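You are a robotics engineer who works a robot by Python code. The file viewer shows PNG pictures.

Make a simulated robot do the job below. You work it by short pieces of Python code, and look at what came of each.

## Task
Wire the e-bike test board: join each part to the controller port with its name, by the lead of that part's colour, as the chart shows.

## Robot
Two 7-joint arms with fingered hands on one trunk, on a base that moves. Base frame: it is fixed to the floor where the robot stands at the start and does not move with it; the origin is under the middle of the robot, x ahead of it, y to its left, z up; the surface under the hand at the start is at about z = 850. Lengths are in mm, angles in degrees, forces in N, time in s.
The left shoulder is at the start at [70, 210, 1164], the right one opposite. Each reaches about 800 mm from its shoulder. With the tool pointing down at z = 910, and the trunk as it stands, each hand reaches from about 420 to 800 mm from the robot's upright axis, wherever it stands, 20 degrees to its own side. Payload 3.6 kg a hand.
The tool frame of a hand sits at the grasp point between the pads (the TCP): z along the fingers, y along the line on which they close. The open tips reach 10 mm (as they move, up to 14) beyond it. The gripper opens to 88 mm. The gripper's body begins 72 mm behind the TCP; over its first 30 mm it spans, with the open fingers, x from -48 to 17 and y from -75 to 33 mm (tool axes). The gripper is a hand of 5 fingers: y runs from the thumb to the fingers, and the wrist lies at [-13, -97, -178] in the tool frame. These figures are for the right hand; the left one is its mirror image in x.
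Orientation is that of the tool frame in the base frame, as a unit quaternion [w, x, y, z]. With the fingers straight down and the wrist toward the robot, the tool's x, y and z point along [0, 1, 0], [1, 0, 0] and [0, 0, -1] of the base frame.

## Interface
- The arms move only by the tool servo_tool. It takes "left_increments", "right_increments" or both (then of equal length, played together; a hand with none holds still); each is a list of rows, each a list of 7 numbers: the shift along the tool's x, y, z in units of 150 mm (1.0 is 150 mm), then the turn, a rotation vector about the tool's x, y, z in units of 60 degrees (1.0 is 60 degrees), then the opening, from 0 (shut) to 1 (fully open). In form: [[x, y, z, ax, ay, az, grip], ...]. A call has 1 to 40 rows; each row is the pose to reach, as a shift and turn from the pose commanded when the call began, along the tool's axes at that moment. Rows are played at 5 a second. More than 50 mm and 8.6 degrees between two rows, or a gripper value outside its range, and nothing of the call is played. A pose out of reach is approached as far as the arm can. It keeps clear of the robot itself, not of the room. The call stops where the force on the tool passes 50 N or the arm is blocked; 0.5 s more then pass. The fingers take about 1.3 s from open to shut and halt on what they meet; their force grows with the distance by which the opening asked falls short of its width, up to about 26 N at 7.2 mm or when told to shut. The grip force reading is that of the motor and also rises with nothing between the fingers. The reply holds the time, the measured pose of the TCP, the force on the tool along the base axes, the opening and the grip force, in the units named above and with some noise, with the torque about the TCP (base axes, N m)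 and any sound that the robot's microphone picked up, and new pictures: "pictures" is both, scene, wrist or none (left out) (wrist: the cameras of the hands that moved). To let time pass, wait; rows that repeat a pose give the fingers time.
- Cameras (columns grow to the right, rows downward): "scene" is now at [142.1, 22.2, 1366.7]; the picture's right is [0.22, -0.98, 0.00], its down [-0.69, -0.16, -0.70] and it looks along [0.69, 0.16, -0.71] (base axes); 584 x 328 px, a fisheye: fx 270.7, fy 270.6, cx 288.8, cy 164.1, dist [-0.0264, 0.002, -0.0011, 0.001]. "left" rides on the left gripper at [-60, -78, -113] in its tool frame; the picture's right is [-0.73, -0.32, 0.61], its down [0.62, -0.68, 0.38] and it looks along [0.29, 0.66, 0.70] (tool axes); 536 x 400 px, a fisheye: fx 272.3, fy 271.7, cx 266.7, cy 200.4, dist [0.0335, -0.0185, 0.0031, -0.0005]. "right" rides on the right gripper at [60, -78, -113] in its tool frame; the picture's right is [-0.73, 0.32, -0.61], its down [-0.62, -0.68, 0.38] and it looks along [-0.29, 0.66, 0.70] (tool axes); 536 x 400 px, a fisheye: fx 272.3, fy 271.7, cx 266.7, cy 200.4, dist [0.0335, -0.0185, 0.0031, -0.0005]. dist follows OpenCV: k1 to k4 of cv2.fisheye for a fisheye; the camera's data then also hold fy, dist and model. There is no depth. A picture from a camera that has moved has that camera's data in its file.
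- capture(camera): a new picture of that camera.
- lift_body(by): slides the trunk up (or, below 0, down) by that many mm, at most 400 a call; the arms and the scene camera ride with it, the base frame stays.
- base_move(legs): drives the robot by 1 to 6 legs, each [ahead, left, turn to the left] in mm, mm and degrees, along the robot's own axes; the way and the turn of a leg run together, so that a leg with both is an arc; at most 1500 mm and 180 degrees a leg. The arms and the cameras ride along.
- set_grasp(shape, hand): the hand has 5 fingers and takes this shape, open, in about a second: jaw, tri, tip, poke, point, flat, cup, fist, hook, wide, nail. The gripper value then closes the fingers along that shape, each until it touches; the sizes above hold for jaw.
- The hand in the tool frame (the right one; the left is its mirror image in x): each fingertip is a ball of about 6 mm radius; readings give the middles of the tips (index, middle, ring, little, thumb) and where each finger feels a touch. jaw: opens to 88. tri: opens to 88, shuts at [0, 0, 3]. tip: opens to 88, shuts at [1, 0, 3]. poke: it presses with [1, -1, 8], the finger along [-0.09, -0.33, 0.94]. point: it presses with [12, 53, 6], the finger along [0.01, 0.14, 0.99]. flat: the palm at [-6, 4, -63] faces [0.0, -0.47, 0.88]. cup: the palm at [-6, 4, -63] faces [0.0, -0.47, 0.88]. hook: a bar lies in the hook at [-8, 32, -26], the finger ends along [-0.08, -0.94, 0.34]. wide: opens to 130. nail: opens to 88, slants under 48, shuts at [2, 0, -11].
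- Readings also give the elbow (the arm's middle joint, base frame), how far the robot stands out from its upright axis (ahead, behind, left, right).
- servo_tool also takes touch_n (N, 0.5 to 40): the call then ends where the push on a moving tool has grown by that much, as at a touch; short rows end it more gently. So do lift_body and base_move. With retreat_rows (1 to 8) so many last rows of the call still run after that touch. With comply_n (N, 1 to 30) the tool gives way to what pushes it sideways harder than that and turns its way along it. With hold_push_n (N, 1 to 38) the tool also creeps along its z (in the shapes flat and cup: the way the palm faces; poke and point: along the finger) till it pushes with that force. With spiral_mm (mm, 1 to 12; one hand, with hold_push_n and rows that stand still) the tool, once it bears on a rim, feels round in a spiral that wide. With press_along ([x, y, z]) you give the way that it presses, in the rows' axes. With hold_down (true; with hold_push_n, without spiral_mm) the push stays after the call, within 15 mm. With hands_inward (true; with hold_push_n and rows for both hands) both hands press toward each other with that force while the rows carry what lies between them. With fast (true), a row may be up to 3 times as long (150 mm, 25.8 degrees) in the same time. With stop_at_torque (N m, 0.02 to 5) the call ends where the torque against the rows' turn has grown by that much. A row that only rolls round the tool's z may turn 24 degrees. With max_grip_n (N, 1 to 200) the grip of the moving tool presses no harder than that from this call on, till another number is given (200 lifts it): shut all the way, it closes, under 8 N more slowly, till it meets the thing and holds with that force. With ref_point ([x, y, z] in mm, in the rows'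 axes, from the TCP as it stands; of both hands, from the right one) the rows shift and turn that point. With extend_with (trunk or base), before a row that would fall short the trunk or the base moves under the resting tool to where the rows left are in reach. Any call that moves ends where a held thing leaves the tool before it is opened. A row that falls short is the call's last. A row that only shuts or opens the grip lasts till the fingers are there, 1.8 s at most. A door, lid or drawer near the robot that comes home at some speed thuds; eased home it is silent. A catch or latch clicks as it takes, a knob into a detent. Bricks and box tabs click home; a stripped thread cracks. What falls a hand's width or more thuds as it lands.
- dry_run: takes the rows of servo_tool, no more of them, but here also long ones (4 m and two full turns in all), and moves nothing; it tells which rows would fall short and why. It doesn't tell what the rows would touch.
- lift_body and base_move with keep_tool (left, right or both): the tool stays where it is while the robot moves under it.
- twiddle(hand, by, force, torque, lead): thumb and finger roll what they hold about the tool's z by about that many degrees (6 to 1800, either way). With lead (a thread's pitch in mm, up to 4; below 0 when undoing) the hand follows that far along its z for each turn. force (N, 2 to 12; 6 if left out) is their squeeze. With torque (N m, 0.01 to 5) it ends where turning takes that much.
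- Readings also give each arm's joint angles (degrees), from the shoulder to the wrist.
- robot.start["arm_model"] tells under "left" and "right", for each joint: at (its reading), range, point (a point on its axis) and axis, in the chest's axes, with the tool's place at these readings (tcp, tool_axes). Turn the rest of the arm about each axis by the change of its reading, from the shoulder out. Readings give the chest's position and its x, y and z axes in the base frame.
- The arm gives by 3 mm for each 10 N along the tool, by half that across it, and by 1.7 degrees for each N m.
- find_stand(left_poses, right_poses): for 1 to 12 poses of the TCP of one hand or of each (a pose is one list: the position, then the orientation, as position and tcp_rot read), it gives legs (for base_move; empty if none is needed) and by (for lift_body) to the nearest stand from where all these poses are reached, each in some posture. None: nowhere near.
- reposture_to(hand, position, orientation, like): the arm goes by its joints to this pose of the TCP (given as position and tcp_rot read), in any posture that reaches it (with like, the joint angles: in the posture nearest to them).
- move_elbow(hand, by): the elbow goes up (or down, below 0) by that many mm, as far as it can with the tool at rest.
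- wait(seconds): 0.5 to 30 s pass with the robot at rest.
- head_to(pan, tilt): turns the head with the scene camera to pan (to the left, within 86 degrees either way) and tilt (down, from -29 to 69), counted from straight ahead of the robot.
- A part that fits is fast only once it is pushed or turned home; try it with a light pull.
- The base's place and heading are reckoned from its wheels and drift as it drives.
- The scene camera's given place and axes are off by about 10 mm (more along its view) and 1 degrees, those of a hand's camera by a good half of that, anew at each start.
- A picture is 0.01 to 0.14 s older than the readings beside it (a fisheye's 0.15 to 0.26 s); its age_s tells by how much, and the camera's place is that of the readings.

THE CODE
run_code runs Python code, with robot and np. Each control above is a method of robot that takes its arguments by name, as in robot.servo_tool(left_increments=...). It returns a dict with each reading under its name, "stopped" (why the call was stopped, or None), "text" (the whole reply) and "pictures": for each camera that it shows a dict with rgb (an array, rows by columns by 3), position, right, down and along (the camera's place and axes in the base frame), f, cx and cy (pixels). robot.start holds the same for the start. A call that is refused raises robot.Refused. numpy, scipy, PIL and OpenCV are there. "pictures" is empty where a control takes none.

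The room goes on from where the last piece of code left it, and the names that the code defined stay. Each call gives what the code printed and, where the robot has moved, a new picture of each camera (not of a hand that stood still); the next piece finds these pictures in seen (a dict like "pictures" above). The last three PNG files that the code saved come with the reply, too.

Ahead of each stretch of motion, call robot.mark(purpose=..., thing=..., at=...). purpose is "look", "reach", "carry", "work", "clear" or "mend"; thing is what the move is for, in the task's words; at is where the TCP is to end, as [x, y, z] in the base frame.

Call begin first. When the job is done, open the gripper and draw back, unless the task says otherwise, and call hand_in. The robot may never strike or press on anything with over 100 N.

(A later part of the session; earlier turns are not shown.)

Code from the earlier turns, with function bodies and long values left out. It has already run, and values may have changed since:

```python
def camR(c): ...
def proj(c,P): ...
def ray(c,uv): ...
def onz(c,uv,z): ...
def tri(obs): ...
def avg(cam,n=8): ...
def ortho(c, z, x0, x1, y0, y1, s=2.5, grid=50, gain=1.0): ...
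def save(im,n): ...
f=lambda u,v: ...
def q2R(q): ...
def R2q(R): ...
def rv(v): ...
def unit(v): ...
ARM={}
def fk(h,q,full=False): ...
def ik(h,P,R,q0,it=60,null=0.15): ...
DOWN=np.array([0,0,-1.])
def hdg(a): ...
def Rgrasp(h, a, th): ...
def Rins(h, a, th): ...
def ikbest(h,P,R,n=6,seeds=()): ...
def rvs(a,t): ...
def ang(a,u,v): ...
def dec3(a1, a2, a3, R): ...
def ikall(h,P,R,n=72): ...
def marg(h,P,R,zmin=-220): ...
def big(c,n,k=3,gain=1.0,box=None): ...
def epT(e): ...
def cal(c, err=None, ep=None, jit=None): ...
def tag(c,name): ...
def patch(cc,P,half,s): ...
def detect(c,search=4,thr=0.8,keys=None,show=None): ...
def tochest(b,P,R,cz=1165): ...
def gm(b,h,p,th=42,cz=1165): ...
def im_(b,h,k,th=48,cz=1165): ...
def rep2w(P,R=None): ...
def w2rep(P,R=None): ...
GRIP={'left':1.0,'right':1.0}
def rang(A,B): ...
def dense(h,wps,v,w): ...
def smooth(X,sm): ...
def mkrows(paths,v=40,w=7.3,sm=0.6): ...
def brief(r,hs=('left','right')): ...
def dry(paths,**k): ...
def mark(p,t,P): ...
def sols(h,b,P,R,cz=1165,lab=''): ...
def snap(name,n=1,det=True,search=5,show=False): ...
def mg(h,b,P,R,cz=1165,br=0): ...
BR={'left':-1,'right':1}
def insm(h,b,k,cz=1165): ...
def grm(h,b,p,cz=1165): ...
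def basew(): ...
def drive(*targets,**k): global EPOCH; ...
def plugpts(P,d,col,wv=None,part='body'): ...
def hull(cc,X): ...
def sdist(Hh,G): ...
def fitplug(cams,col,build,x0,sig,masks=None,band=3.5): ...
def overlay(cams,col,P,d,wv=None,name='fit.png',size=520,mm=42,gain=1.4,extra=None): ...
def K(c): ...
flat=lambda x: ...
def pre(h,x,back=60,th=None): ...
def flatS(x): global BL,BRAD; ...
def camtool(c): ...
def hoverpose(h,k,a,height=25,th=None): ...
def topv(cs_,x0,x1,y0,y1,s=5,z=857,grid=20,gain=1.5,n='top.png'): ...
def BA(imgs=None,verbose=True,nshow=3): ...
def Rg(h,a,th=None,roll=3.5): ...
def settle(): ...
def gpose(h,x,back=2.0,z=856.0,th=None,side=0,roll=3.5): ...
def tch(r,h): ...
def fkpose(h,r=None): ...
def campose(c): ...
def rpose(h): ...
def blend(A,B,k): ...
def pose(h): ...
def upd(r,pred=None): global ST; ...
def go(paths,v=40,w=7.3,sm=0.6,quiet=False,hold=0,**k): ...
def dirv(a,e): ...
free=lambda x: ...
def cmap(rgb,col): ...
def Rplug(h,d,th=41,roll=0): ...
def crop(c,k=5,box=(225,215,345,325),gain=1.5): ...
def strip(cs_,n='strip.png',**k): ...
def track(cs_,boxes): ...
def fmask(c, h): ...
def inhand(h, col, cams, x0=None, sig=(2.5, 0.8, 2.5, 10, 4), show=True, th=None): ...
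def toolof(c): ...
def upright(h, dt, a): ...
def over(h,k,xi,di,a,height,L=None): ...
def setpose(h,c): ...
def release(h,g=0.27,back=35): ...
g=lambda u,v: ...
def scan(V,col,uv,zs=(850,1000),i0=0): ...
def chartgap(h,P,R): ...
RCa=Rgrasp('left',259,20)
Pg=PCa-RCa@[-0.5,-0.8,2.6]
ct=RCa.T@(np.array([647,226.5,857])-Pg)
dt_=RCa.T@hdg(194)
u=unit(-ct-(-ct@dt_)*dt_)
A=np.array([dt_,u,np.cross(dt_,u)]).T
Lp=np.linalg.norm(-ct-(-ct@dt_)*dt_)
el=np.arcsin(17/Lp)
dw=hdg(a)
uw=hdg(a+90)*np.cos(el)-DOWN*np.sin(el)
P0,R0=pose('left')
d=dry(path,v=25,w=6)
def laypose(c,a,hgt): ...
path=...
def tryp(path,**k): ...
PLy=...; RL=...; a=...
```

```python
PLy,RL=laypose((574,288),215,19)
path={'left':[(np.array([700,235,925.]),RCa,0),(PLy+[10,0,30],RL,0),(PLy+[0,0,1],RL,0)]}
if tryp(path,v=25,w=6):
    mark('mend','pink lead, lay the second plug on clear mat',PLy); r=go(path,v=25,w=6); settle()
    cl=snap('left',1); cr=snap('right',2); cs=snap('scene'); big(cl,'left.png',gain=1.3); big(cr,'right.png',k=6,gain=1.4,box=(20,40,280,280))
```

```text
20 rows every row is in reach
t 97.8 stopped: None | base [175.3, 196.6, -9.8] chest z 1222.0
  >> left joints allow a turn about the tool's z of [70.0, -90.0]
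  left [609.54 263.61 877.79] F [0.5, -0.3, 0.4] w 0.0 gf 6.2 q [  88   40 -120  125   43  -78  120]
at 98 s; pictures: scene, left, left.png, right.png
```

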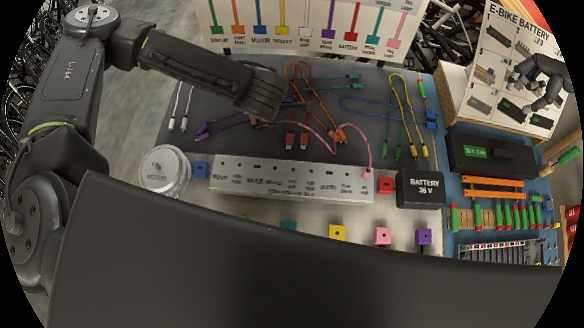

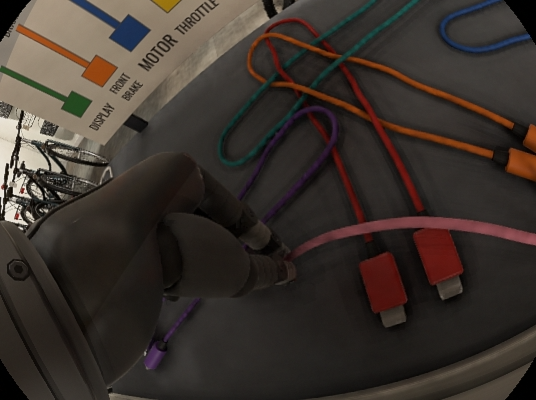

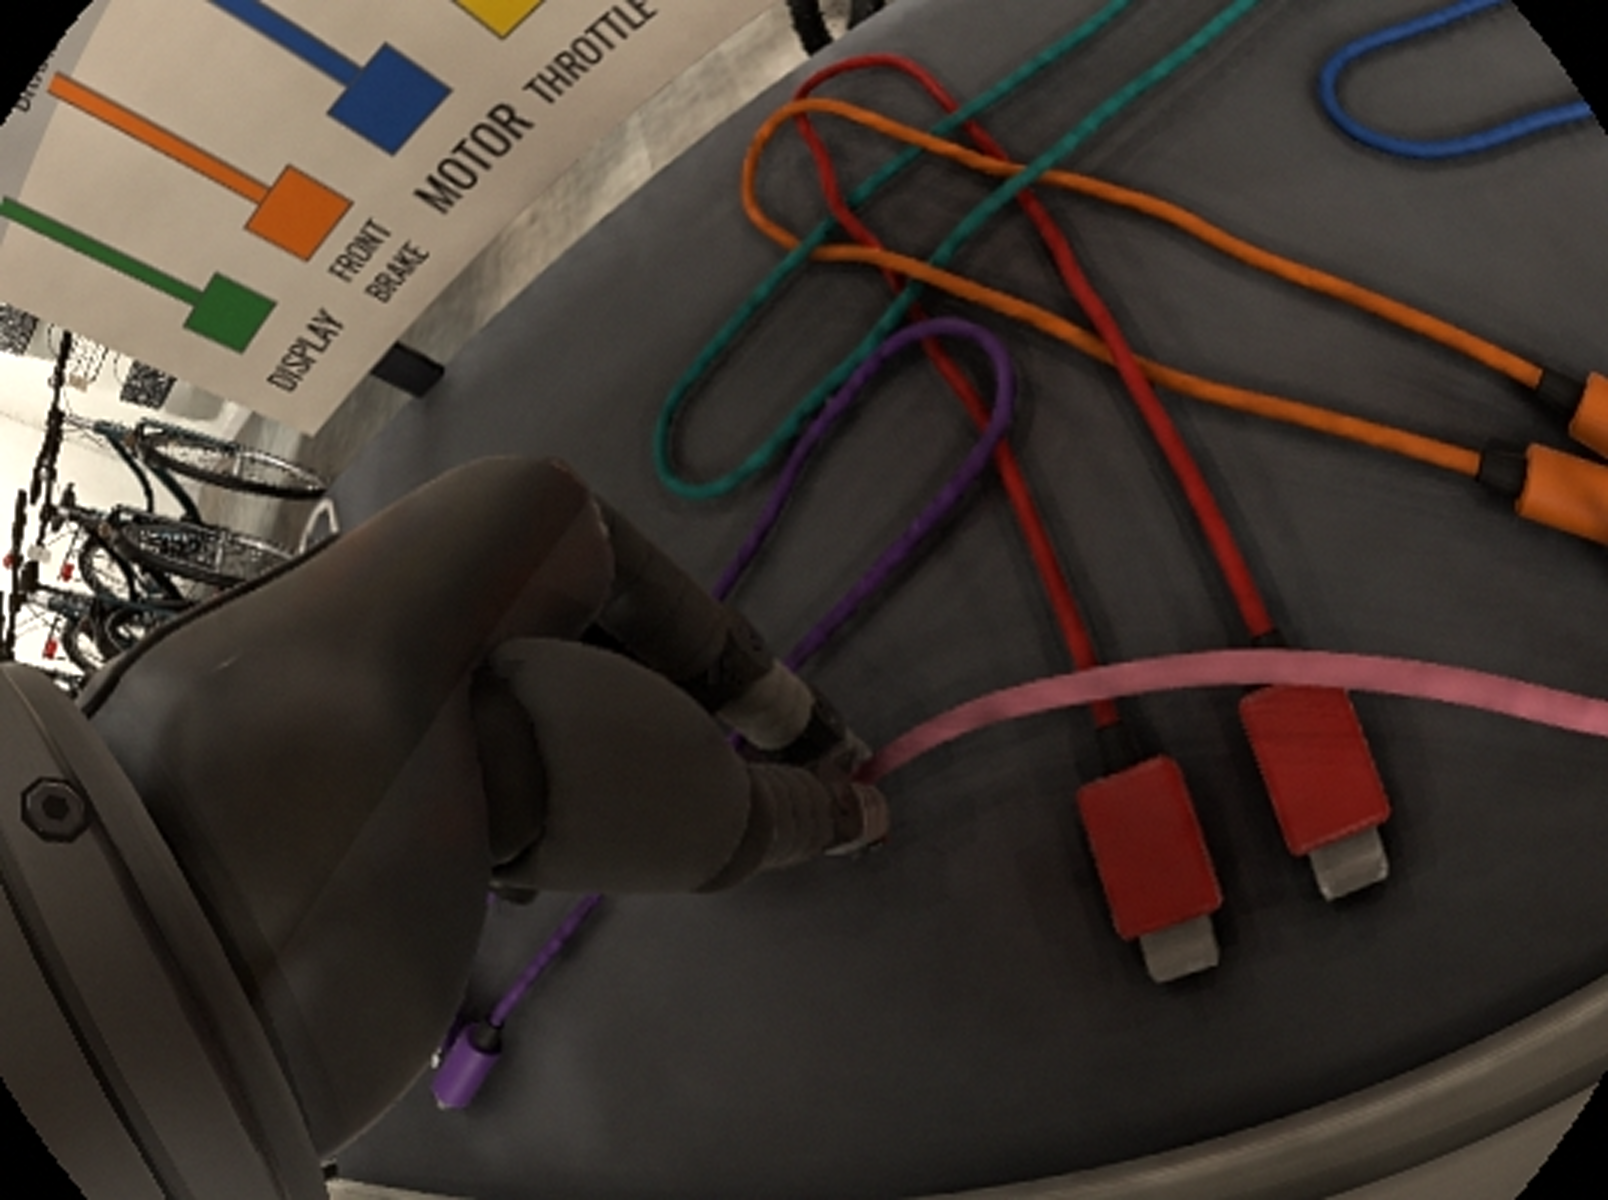

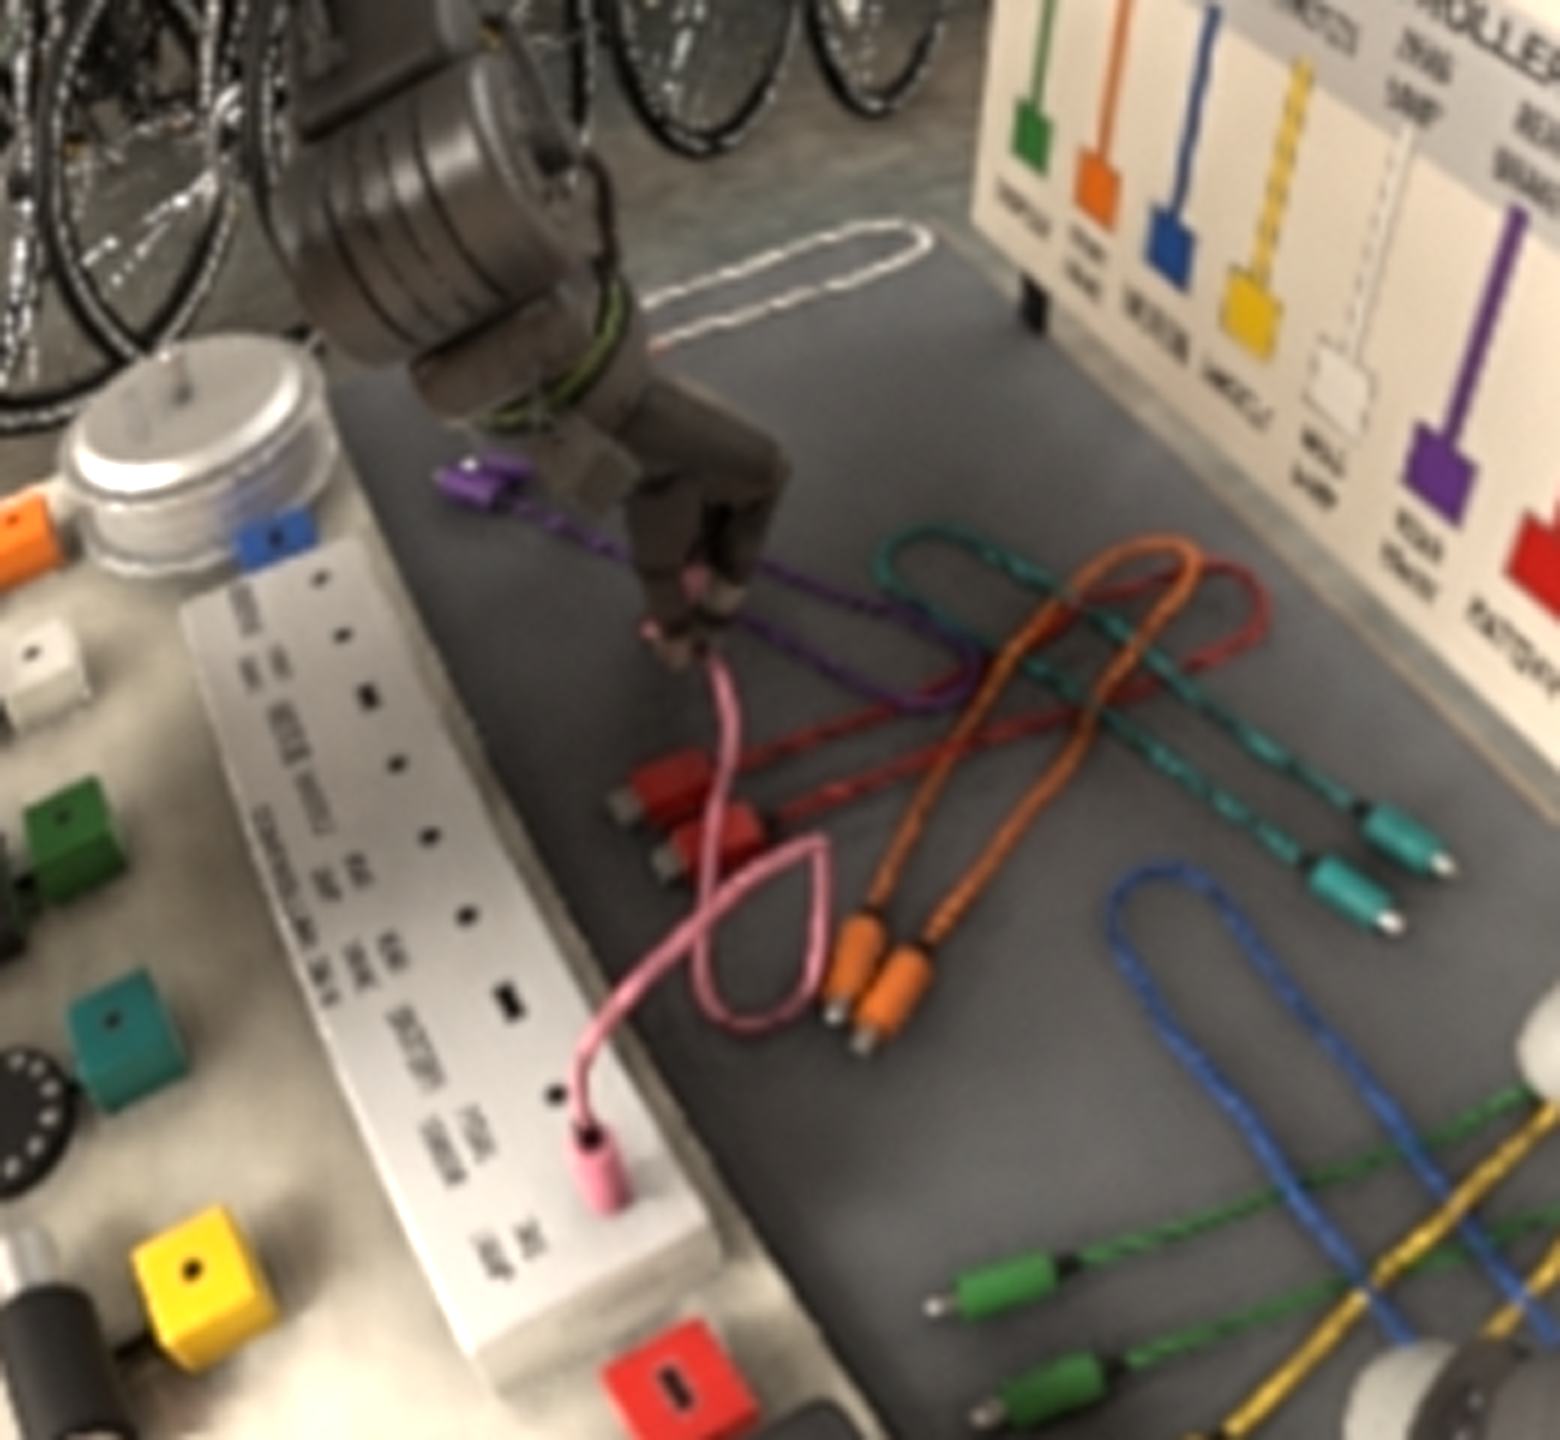

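```python
overlay([K(cs),K(cr)],None,np.array([590,280,875.]),None,mm=70,size=750,gain=1.8,extra=[[574,288,858]])
```

```text
at 98 s; pictures: fit.png
```

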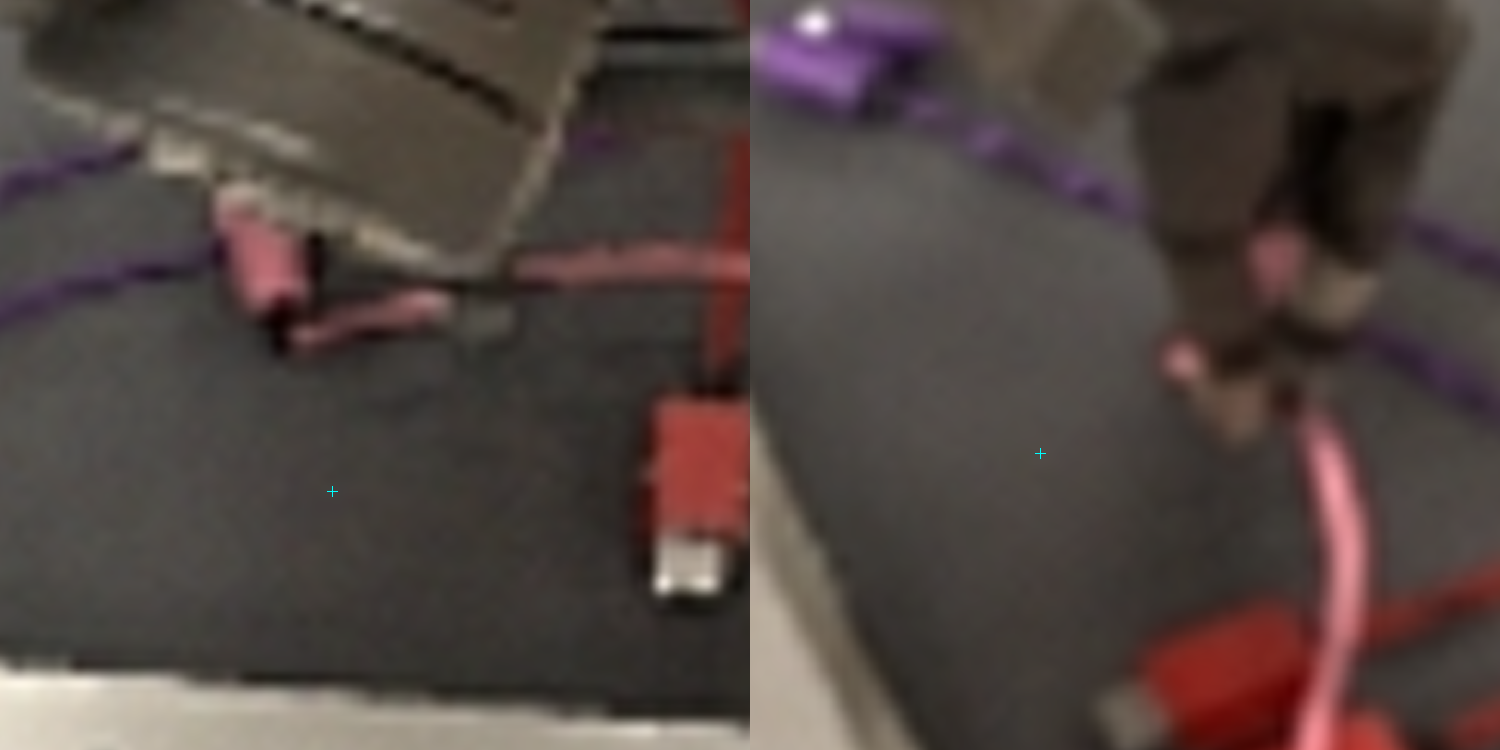

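```python
b=basew()
for c in ((601,275),(640,45),(750,350)):
    print(c,[(a,int(mg('left',b,[c[0],c[1],858],Rgrasp('left',a,41),1225,-1))) for a in (230,250,270,290,310,330,350,10)])
V=[K(cs),K(cr)]
Mq=lambda c,P,u,v,mm=70,size=750:(proj(c,P)[0]+(np.array([u,v])-size/2)/(size/2/(mm*c['f']/np.linalg.norm(P-c['position']))))
Pm=np.array([590,280,875.])
print('tail',tri([(V[0],Mq(V[0],Pm,295,340)),(V[1],Mq(V[1],Pm,1180-750,358))]))
print('body',tri([(V[0],Mq(V[0],Pm,245,222)),(V[1],Mq(V[1],Pm,1280-750,258))]))
```

```text
(601, 275) [(230, 38), (250, 27), (270, 19), (290, 14), (310, -2), (330, -11), (350, -11), (10, -18)]
(640, 45) [(230, 49), (250, 47), (270, 28), (290, 7), (310, -11), (330, -98), (350, -98), (10, -98)]
(750, 350) [(230, 26), (250, 46), (270, 50), (290, 40), (310, 24), (330, 4), (350, 1), (10, -1)]
tail (array([607.49, 299.18, 856.27]), [0.0914729938035207, 0.09406777329882753])
body (array([634.24, 312.44, 858.02]), [0.29233998714340514, 0.3000797084170328])
at 98 s; pictures: none, as the robot has not moved
```

```python
for a in (310,340,10):
    out=[]
    for x_ in (-60,0,60,120,180):
        for y_ in (-50,50,130,200):
            for ps in (-20,-10,0,15,30):
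                b=(x_,y_,ps)
                for h in ('left','right'):
                    m=mg(h,b,[590,290,858],Rgrasp(h,a,41),1225,BR[h])
                    if m>8: out.append((int(m),h,b,int(insm(h,b,'pink',1225)[0])))
    out.sort(reverse=True); print(a,out[:6]); print('    nearest',sorted(out,key=lambda o:np.hypot(o[2][0]-179,o[2][1]-200)+3*abs(o[2][2]+10))[:4])
```

```text
310 [(58, 'left', (-60, -50, 0), 34), (58, 'left', (-60, -50, -10), 27), (56, 'left', (0, -50, 15), 33), (52, 'left', (120, -50, 30), 28), (52, 'left', (0, -50, 0), 30), (51, 'left', (60, -50, 30), 32)]
    nearest [(8, 'left', (180, 200, 15), -97), (9, 'left', (120, 200, 0), 35), (14, 'left', (120, 130, -10), 28), (11, 'left', (180, 130, 0), 32)]
340 [(31, 'left', (0, -50, 30), 37), (30, 'left', (-60, -50, 15), 37), (24, 'left', (-60, -50, 0), 34), (23, 'left', (60, -50, 30), 32), (23, 'left', (0, -50, 15), 33), (22, 'left', (-60, 50, 15), 42)]
    nearest [(8, 'left', (0, 130, 15), 34), (8, 'left', (-60, 200, 0), 36), (9, 'left', (-60, 130, 0), 42), (10, 'left', (-60, 50, -10), 37)]
10 [(12, 'left', (-60, -50, 0), 34), (12, 'left', (-60, -50, -20), 21), (11, 'left', (-60, -50, 15), 37)]
    nearest [(12, 'left', (-60, -50, 0), 34), (12, 'left', (-60, -50, -20), 21), (11, 'left', (-60, -50, 15), 37)]
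at 98 s; pictures: none, as the robot has not moved
```

```python
P0,R0=pose('left'); R1=rv([0,0,np.radians(-92)])@R0; P1=np.array([712,360,P0[2]-2])
path={'left':[(P0+[5,5,35],R0,0),(P1+[0,0,35],R1,0),(P1,R1,0)]}
if tryp(path,v=22,w=6):
    mark('mend','pink lead, lay the second plug on clear mat',P1); r=go(path,v=22,w=6); settle()
    cl=snap('left',1); cr=snap('right',2); cs=snap('scene'); big(cl,'left.png',gain=1.3); overlay([K(cs),K(cr)],None,np.array([720,340,865.]),None,mm=100,size=750,gain=1.8)
```

```text
21 rows every row is in reach
t 103.0 stopped: None | base [175.3, 196.6, -9.8] chest z 1223.3
  >> left joints allow a turn about the tool's z of [70.0, -20.0]
  left [711.73 360.32 875.02] F [0.2, -0.5, 0.9] w 0.0 gf 6.1 q [  87   56 -115   93  109  -41  -47]
at 104 s; pictures: scene, left, left.png, fit.png
```

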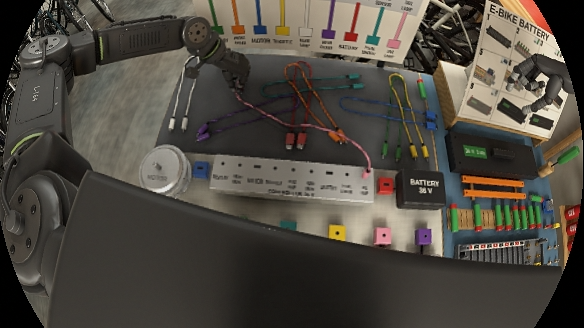

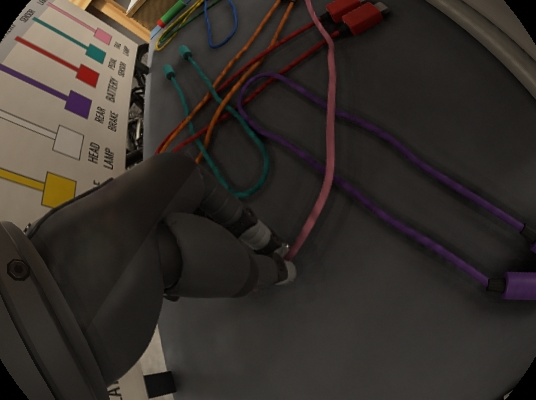

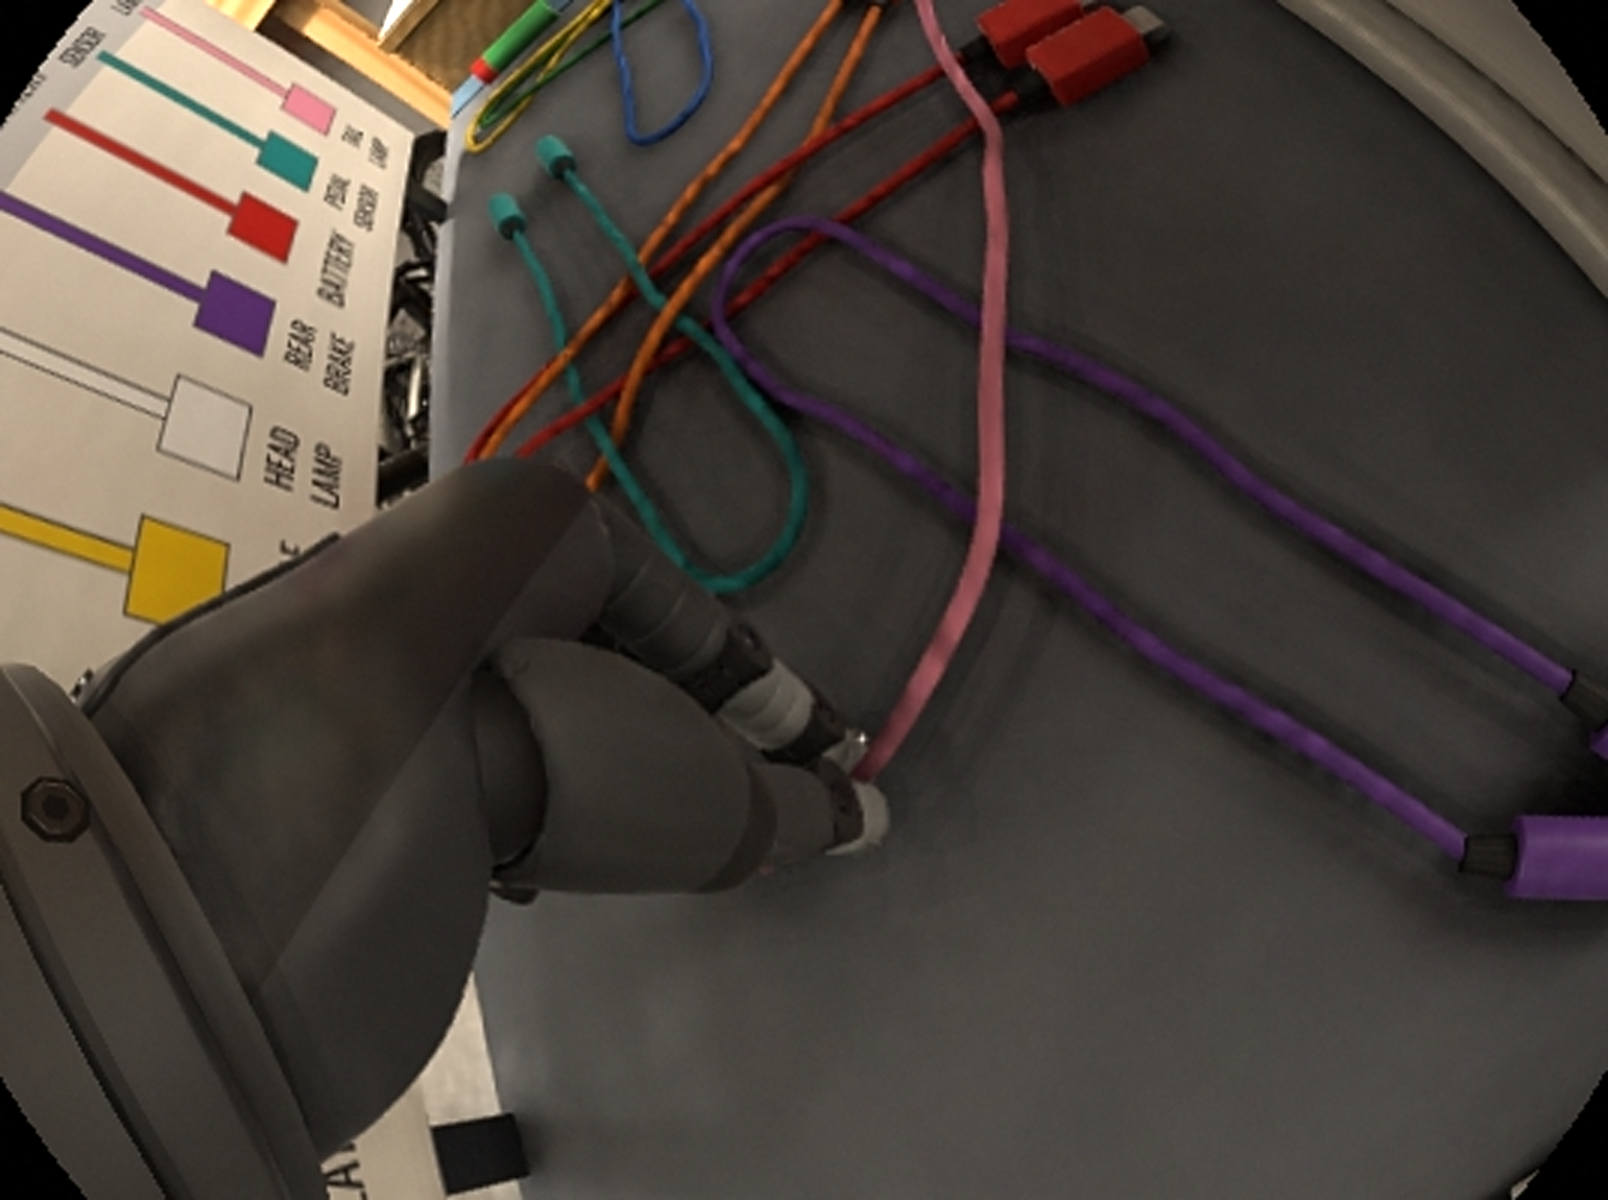

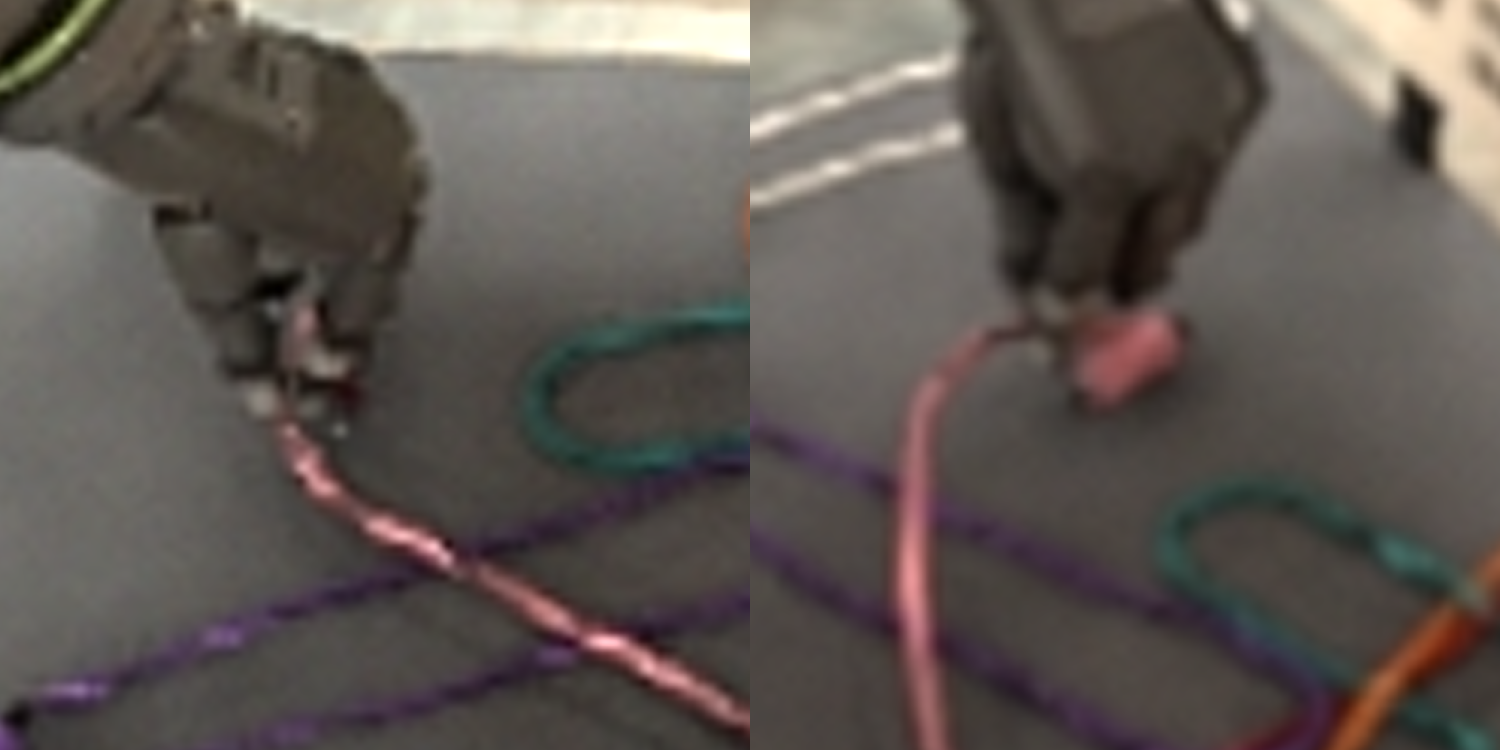

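```python
P0,R0=pose('left'); P1=P0+[-22,44,-5]
mark('mend','pink lead, trail the second plug to point right',P1); r=go({'left':[(P1,R0,0)]},v=8,sm=0.4,touch_n=2.5); settle()
cl=snap('left',1,det=False); cr=snap('right',2); cs=snap('scene'); overlay([K(cs),K(cr)],None,np.array([710,370,865.]),None,mm=80,size=750,gain=1.8)
```

```text
t 107.0 stopped: None | base [175.3, 196.6, -9.8] chest z 1223.3
  >> left joints allow a turn about the tool's z of [80.0, -20.0]
  left [689.83 404.24 870.03] F [0.4, -1.2, -0.2] w 0.0 gf 6.2 q [  86   64 -115   97  108  -42  -51]
at 108 s; pictures: scene, left, fit.png
```

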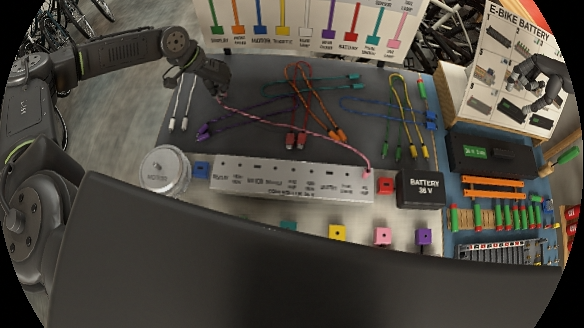

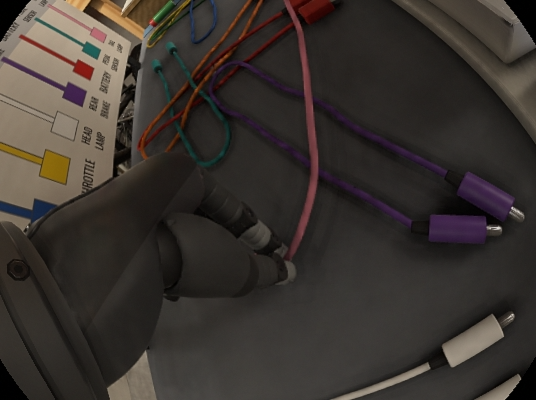

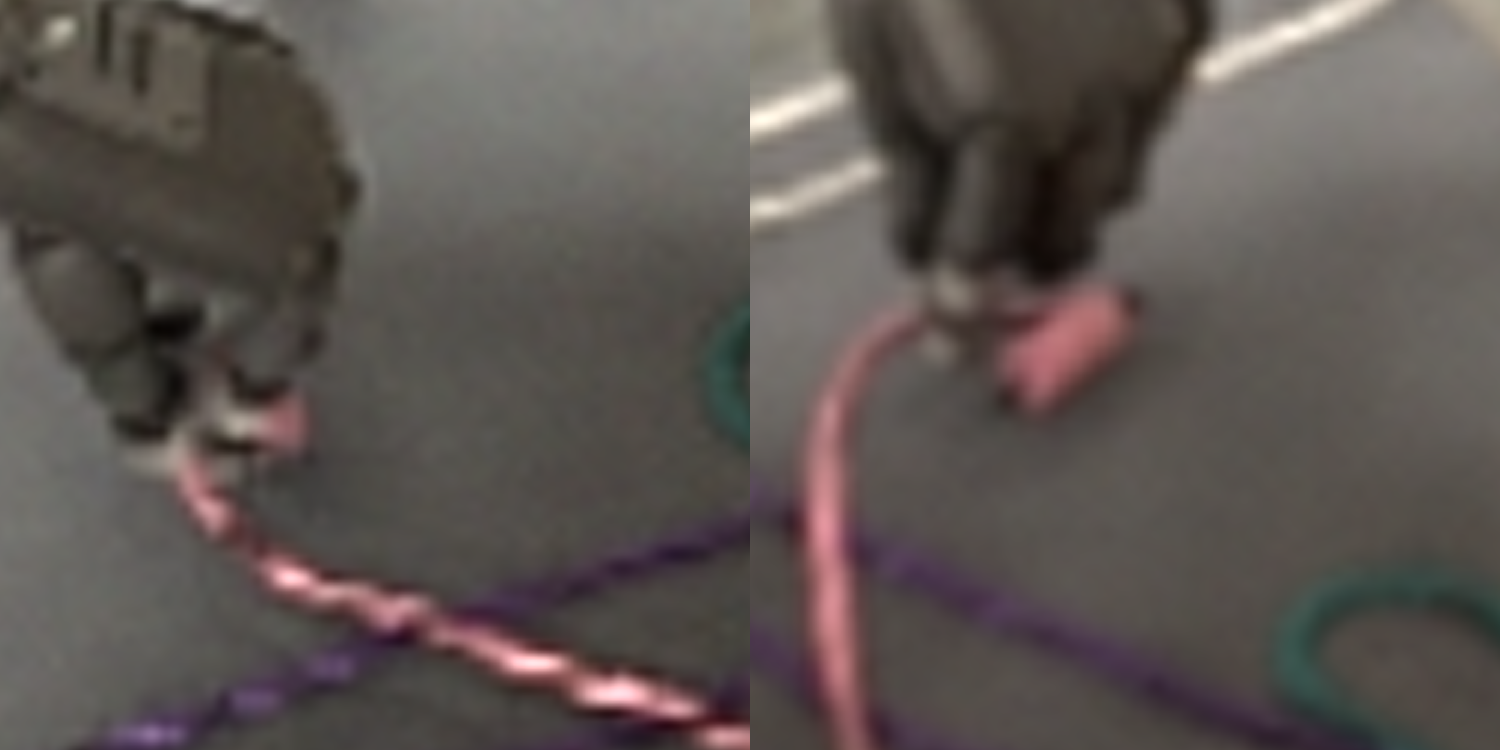

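```python
V=[K(cs),K(cr)]; Pm=np.array([710,370,865.])
fr,e=tri([(V[0],Mq(V[0],Pm,282,428,80)),(V[1],Mq(V[1],Pm,1035-750,385,80))]); print('front',fr,e)
uv=Mq(V[1],Pm,1128-750,300,80); Pp=pose('left')[0]
for z in (857,862,867,872,877,882): X=onz(V[1],uv,z)[0]; print(z,X,'to front %.1f to pinch %.1f'%(np.linalg.norm(X-fr),np.linalg.norm(X-Pp)))
```

```text
front [699.99 390.04 855.96] [0.7645666516993002, 0.7643128541740328]
857 [728.01 405.   857.  ] to front 31.8 to pinch 40.3
862 [724.75 398.33 862.  ] to front 26.8 to pinch 36.2
867 [721.5  391.66 867.  ] to front 24.2 to pinch 34.1
872 [718.25 384.98 872.  ] to front 24.8 to pinch 34.2
877 [714.99 378.31 877.  ] to front 28.4 to pinch 36.6
882 [711.74 371.64 882.  ] to front 34.0 to pinch 40.9
at 108 s; pictures: none, as the robot has not moved
```

```python
P0,R0=pose('left'); P1=np.array([720,338,915.])
mark('mend','pink lead, hang the second plug',P1); r=go({'left':[(P0+[5,-10,35],R0,0),(P1,R0,0)]},v=20); settle()
cl=snap('left',1,det=False); cr=snap('right',2); cs=snap('scene'); Pm=np.array([745,340,890.]); overlay([K(cs),K(cr),K(cl)],None,Pm,None,mm=60,size=560,gain=1.8,extra=[P1+[37,0,-9],P1+[37,0,-50]])
```

```text
t 109.8 stopped: None | base [175.3, 196.6, -9.8] chest z 1221.5
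  >> left joints allow a turn about the tool's z of [70.0, -150.0]
  left [720.23 337.91 915.45] F [0.5, -0.4, 0.0] w 0.0 gf 5.6 q [  93   55 -115   94  109  -44  -42]
at 110 s; pictures: scene, left, fit.png
```

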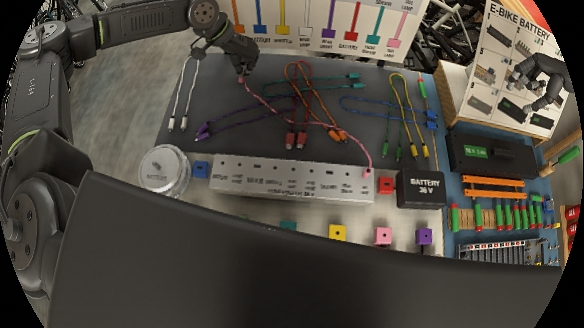

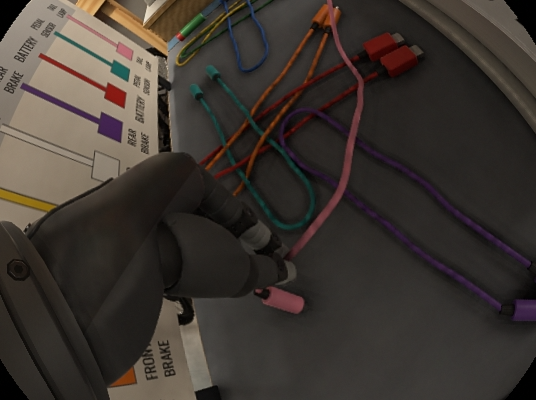

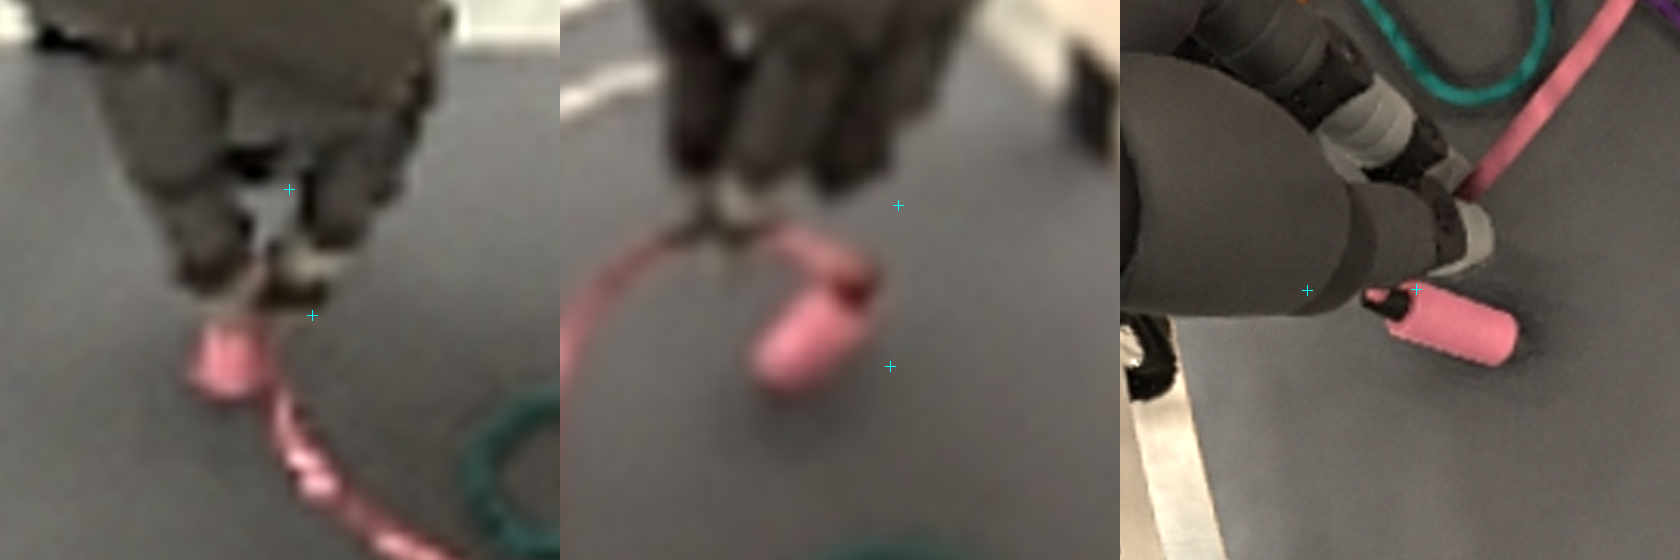

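```python
V=[K(cl),K(cr),K(cs)]
c0,e=tri([(V[0],(286,301)),(V[1],Mq(V[1],Pm,812-560,342,60,560))]); print(c0,e)
x,e=fitplug(V[:2],'pink',free,np.r_[c0,165,-50],[3,3,3,30,20]); print(x,e,'tip',x[:3]+22*dirv(*x[3:]),'tail',x[:3]-19*dirv(*x[3:]))
overlay(V,'pink',*free(x),mm=50)
```

```text
[745.89 351.34 867.58] [1.0021544609990074, 0.27783078667662786]
[745.8  350.78 870.91 117.22 -64.99] 0.15639694782109914 tip [741.54 359.05 850.97] tail [749.47 343.64 888.13]
at 110 s; pictures: fit.png
```

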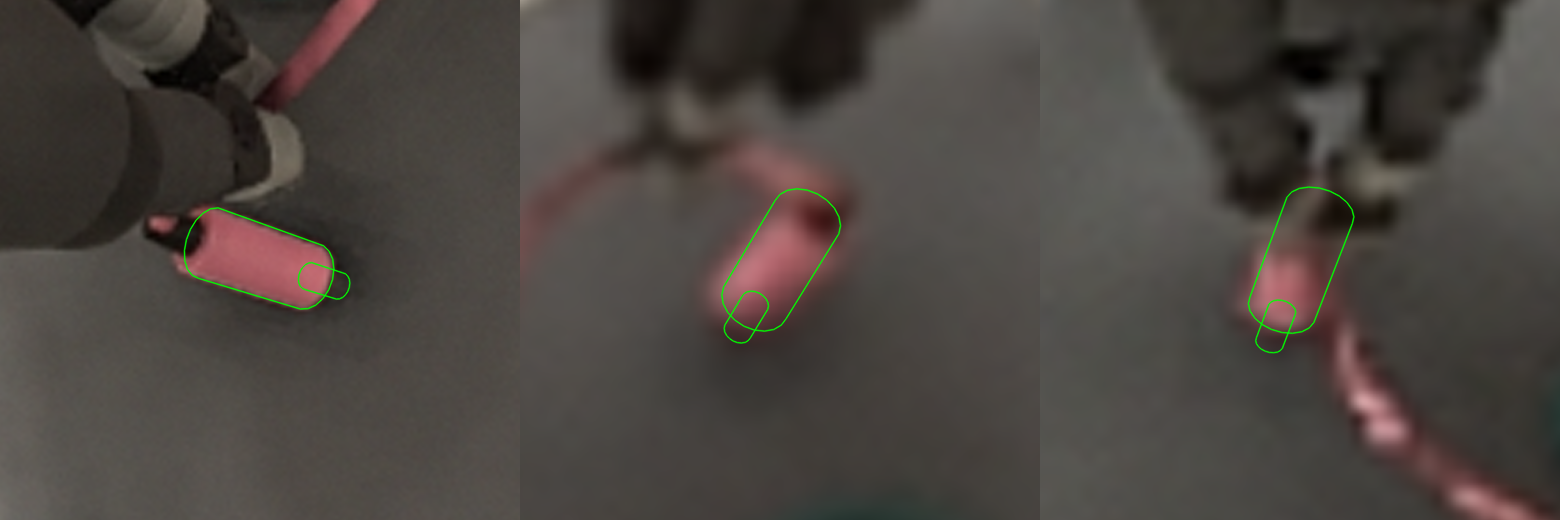

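```python
P0,R0=pose('left'); P1=np.array([700,398,870.])
mark('mend','pink lead, lay the second plug pointing right',P1)
r=go({'left':[(np.array([716,352,920.]),R0,0),(np.array([709,375,908.]),R0,0),(P1,R0,0)]},v=12,sm=0.5); settle()
cl=snap('left',1,det=False); cr=snap('right',2); cs=snap('scene'); Pm=np.array([735,380,865.]); overlay([K(cs),K(cr),K(cl)],None,Pm,None,mm=60,size=560,gain=1.8)
```

```text
t 112.6 stopped: None | base [175.3, 196.6, -9.8] chest z 1223.0
  >> left joints allow a turn about the tool's z of [80.0, -20.0]
  left [700.03 397.92 869.25] F [0.4, 0.1, 0.1] w 0.0 gf 6.3 q [  88   62 -117   94  111  -41  -53]
at 113 s; pictures: scene, left, fit.png
```

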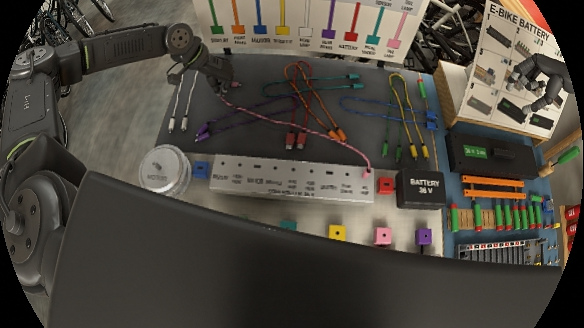

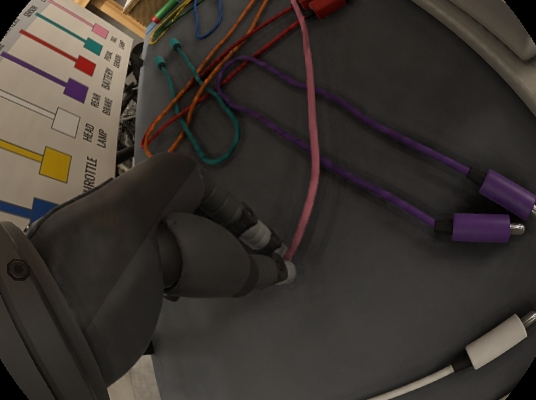

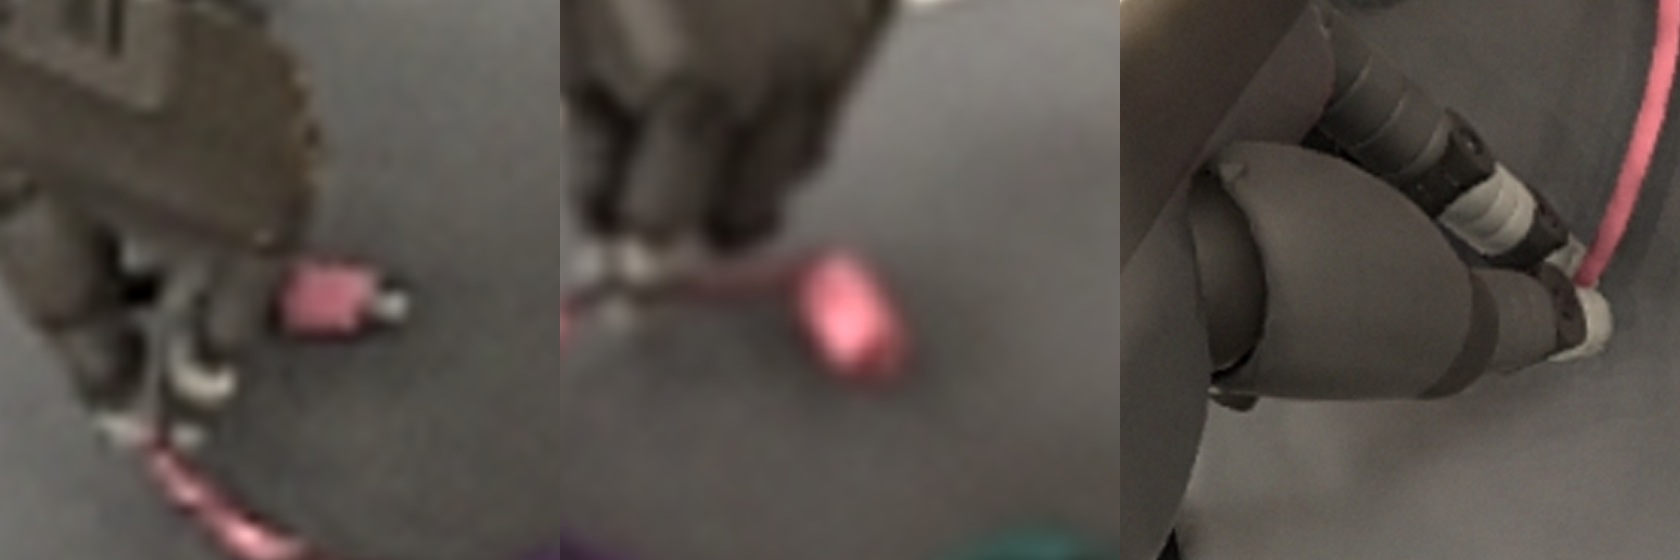

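```python
P0,R0=pose('left'); mark('clear','pink lead cord',P0+[0,0,30])
r=upd(robot.servo_tool(left_increments=[[0,0,0,0,0,0,0.27]])); GRIP['left']=0.27
xA=np.array([737,384,857,266.]); R=Rg('left',xA[3],roll=0); P=xA[:3]-55*R[:,2]
path={'left':[(P0+[0,0,40],R0,0.27),(P+[0,5,20],R,0.27),(P,R,0.27)]}
if tryp(path):
    mark('reach','pink lead, second plug',xA[:3]); r=go(path); settle()
    cl=snap('left',2); cr=snap('right',2); cs=snap('scene'); V=[K(cl),K(cr),K(cs)]
    overlay(V,'pink',*flat(xA),mm=60)
```

```text
17 rows every row is in reach
t 118.3 stopped: None | base [175.3, 196.6, -9.8] chest z 1221.6
  >> left joints allow a turn about the tool's z of [0.0, 0.0]
  left [739.53 419.86 898.33] F [0.2, 0.9, -1.0] w 24.7 gf 0.1 q [  75   75 -109   95  146  -11  -16]
at 119 s; pictures: scene, left, fit.png
```

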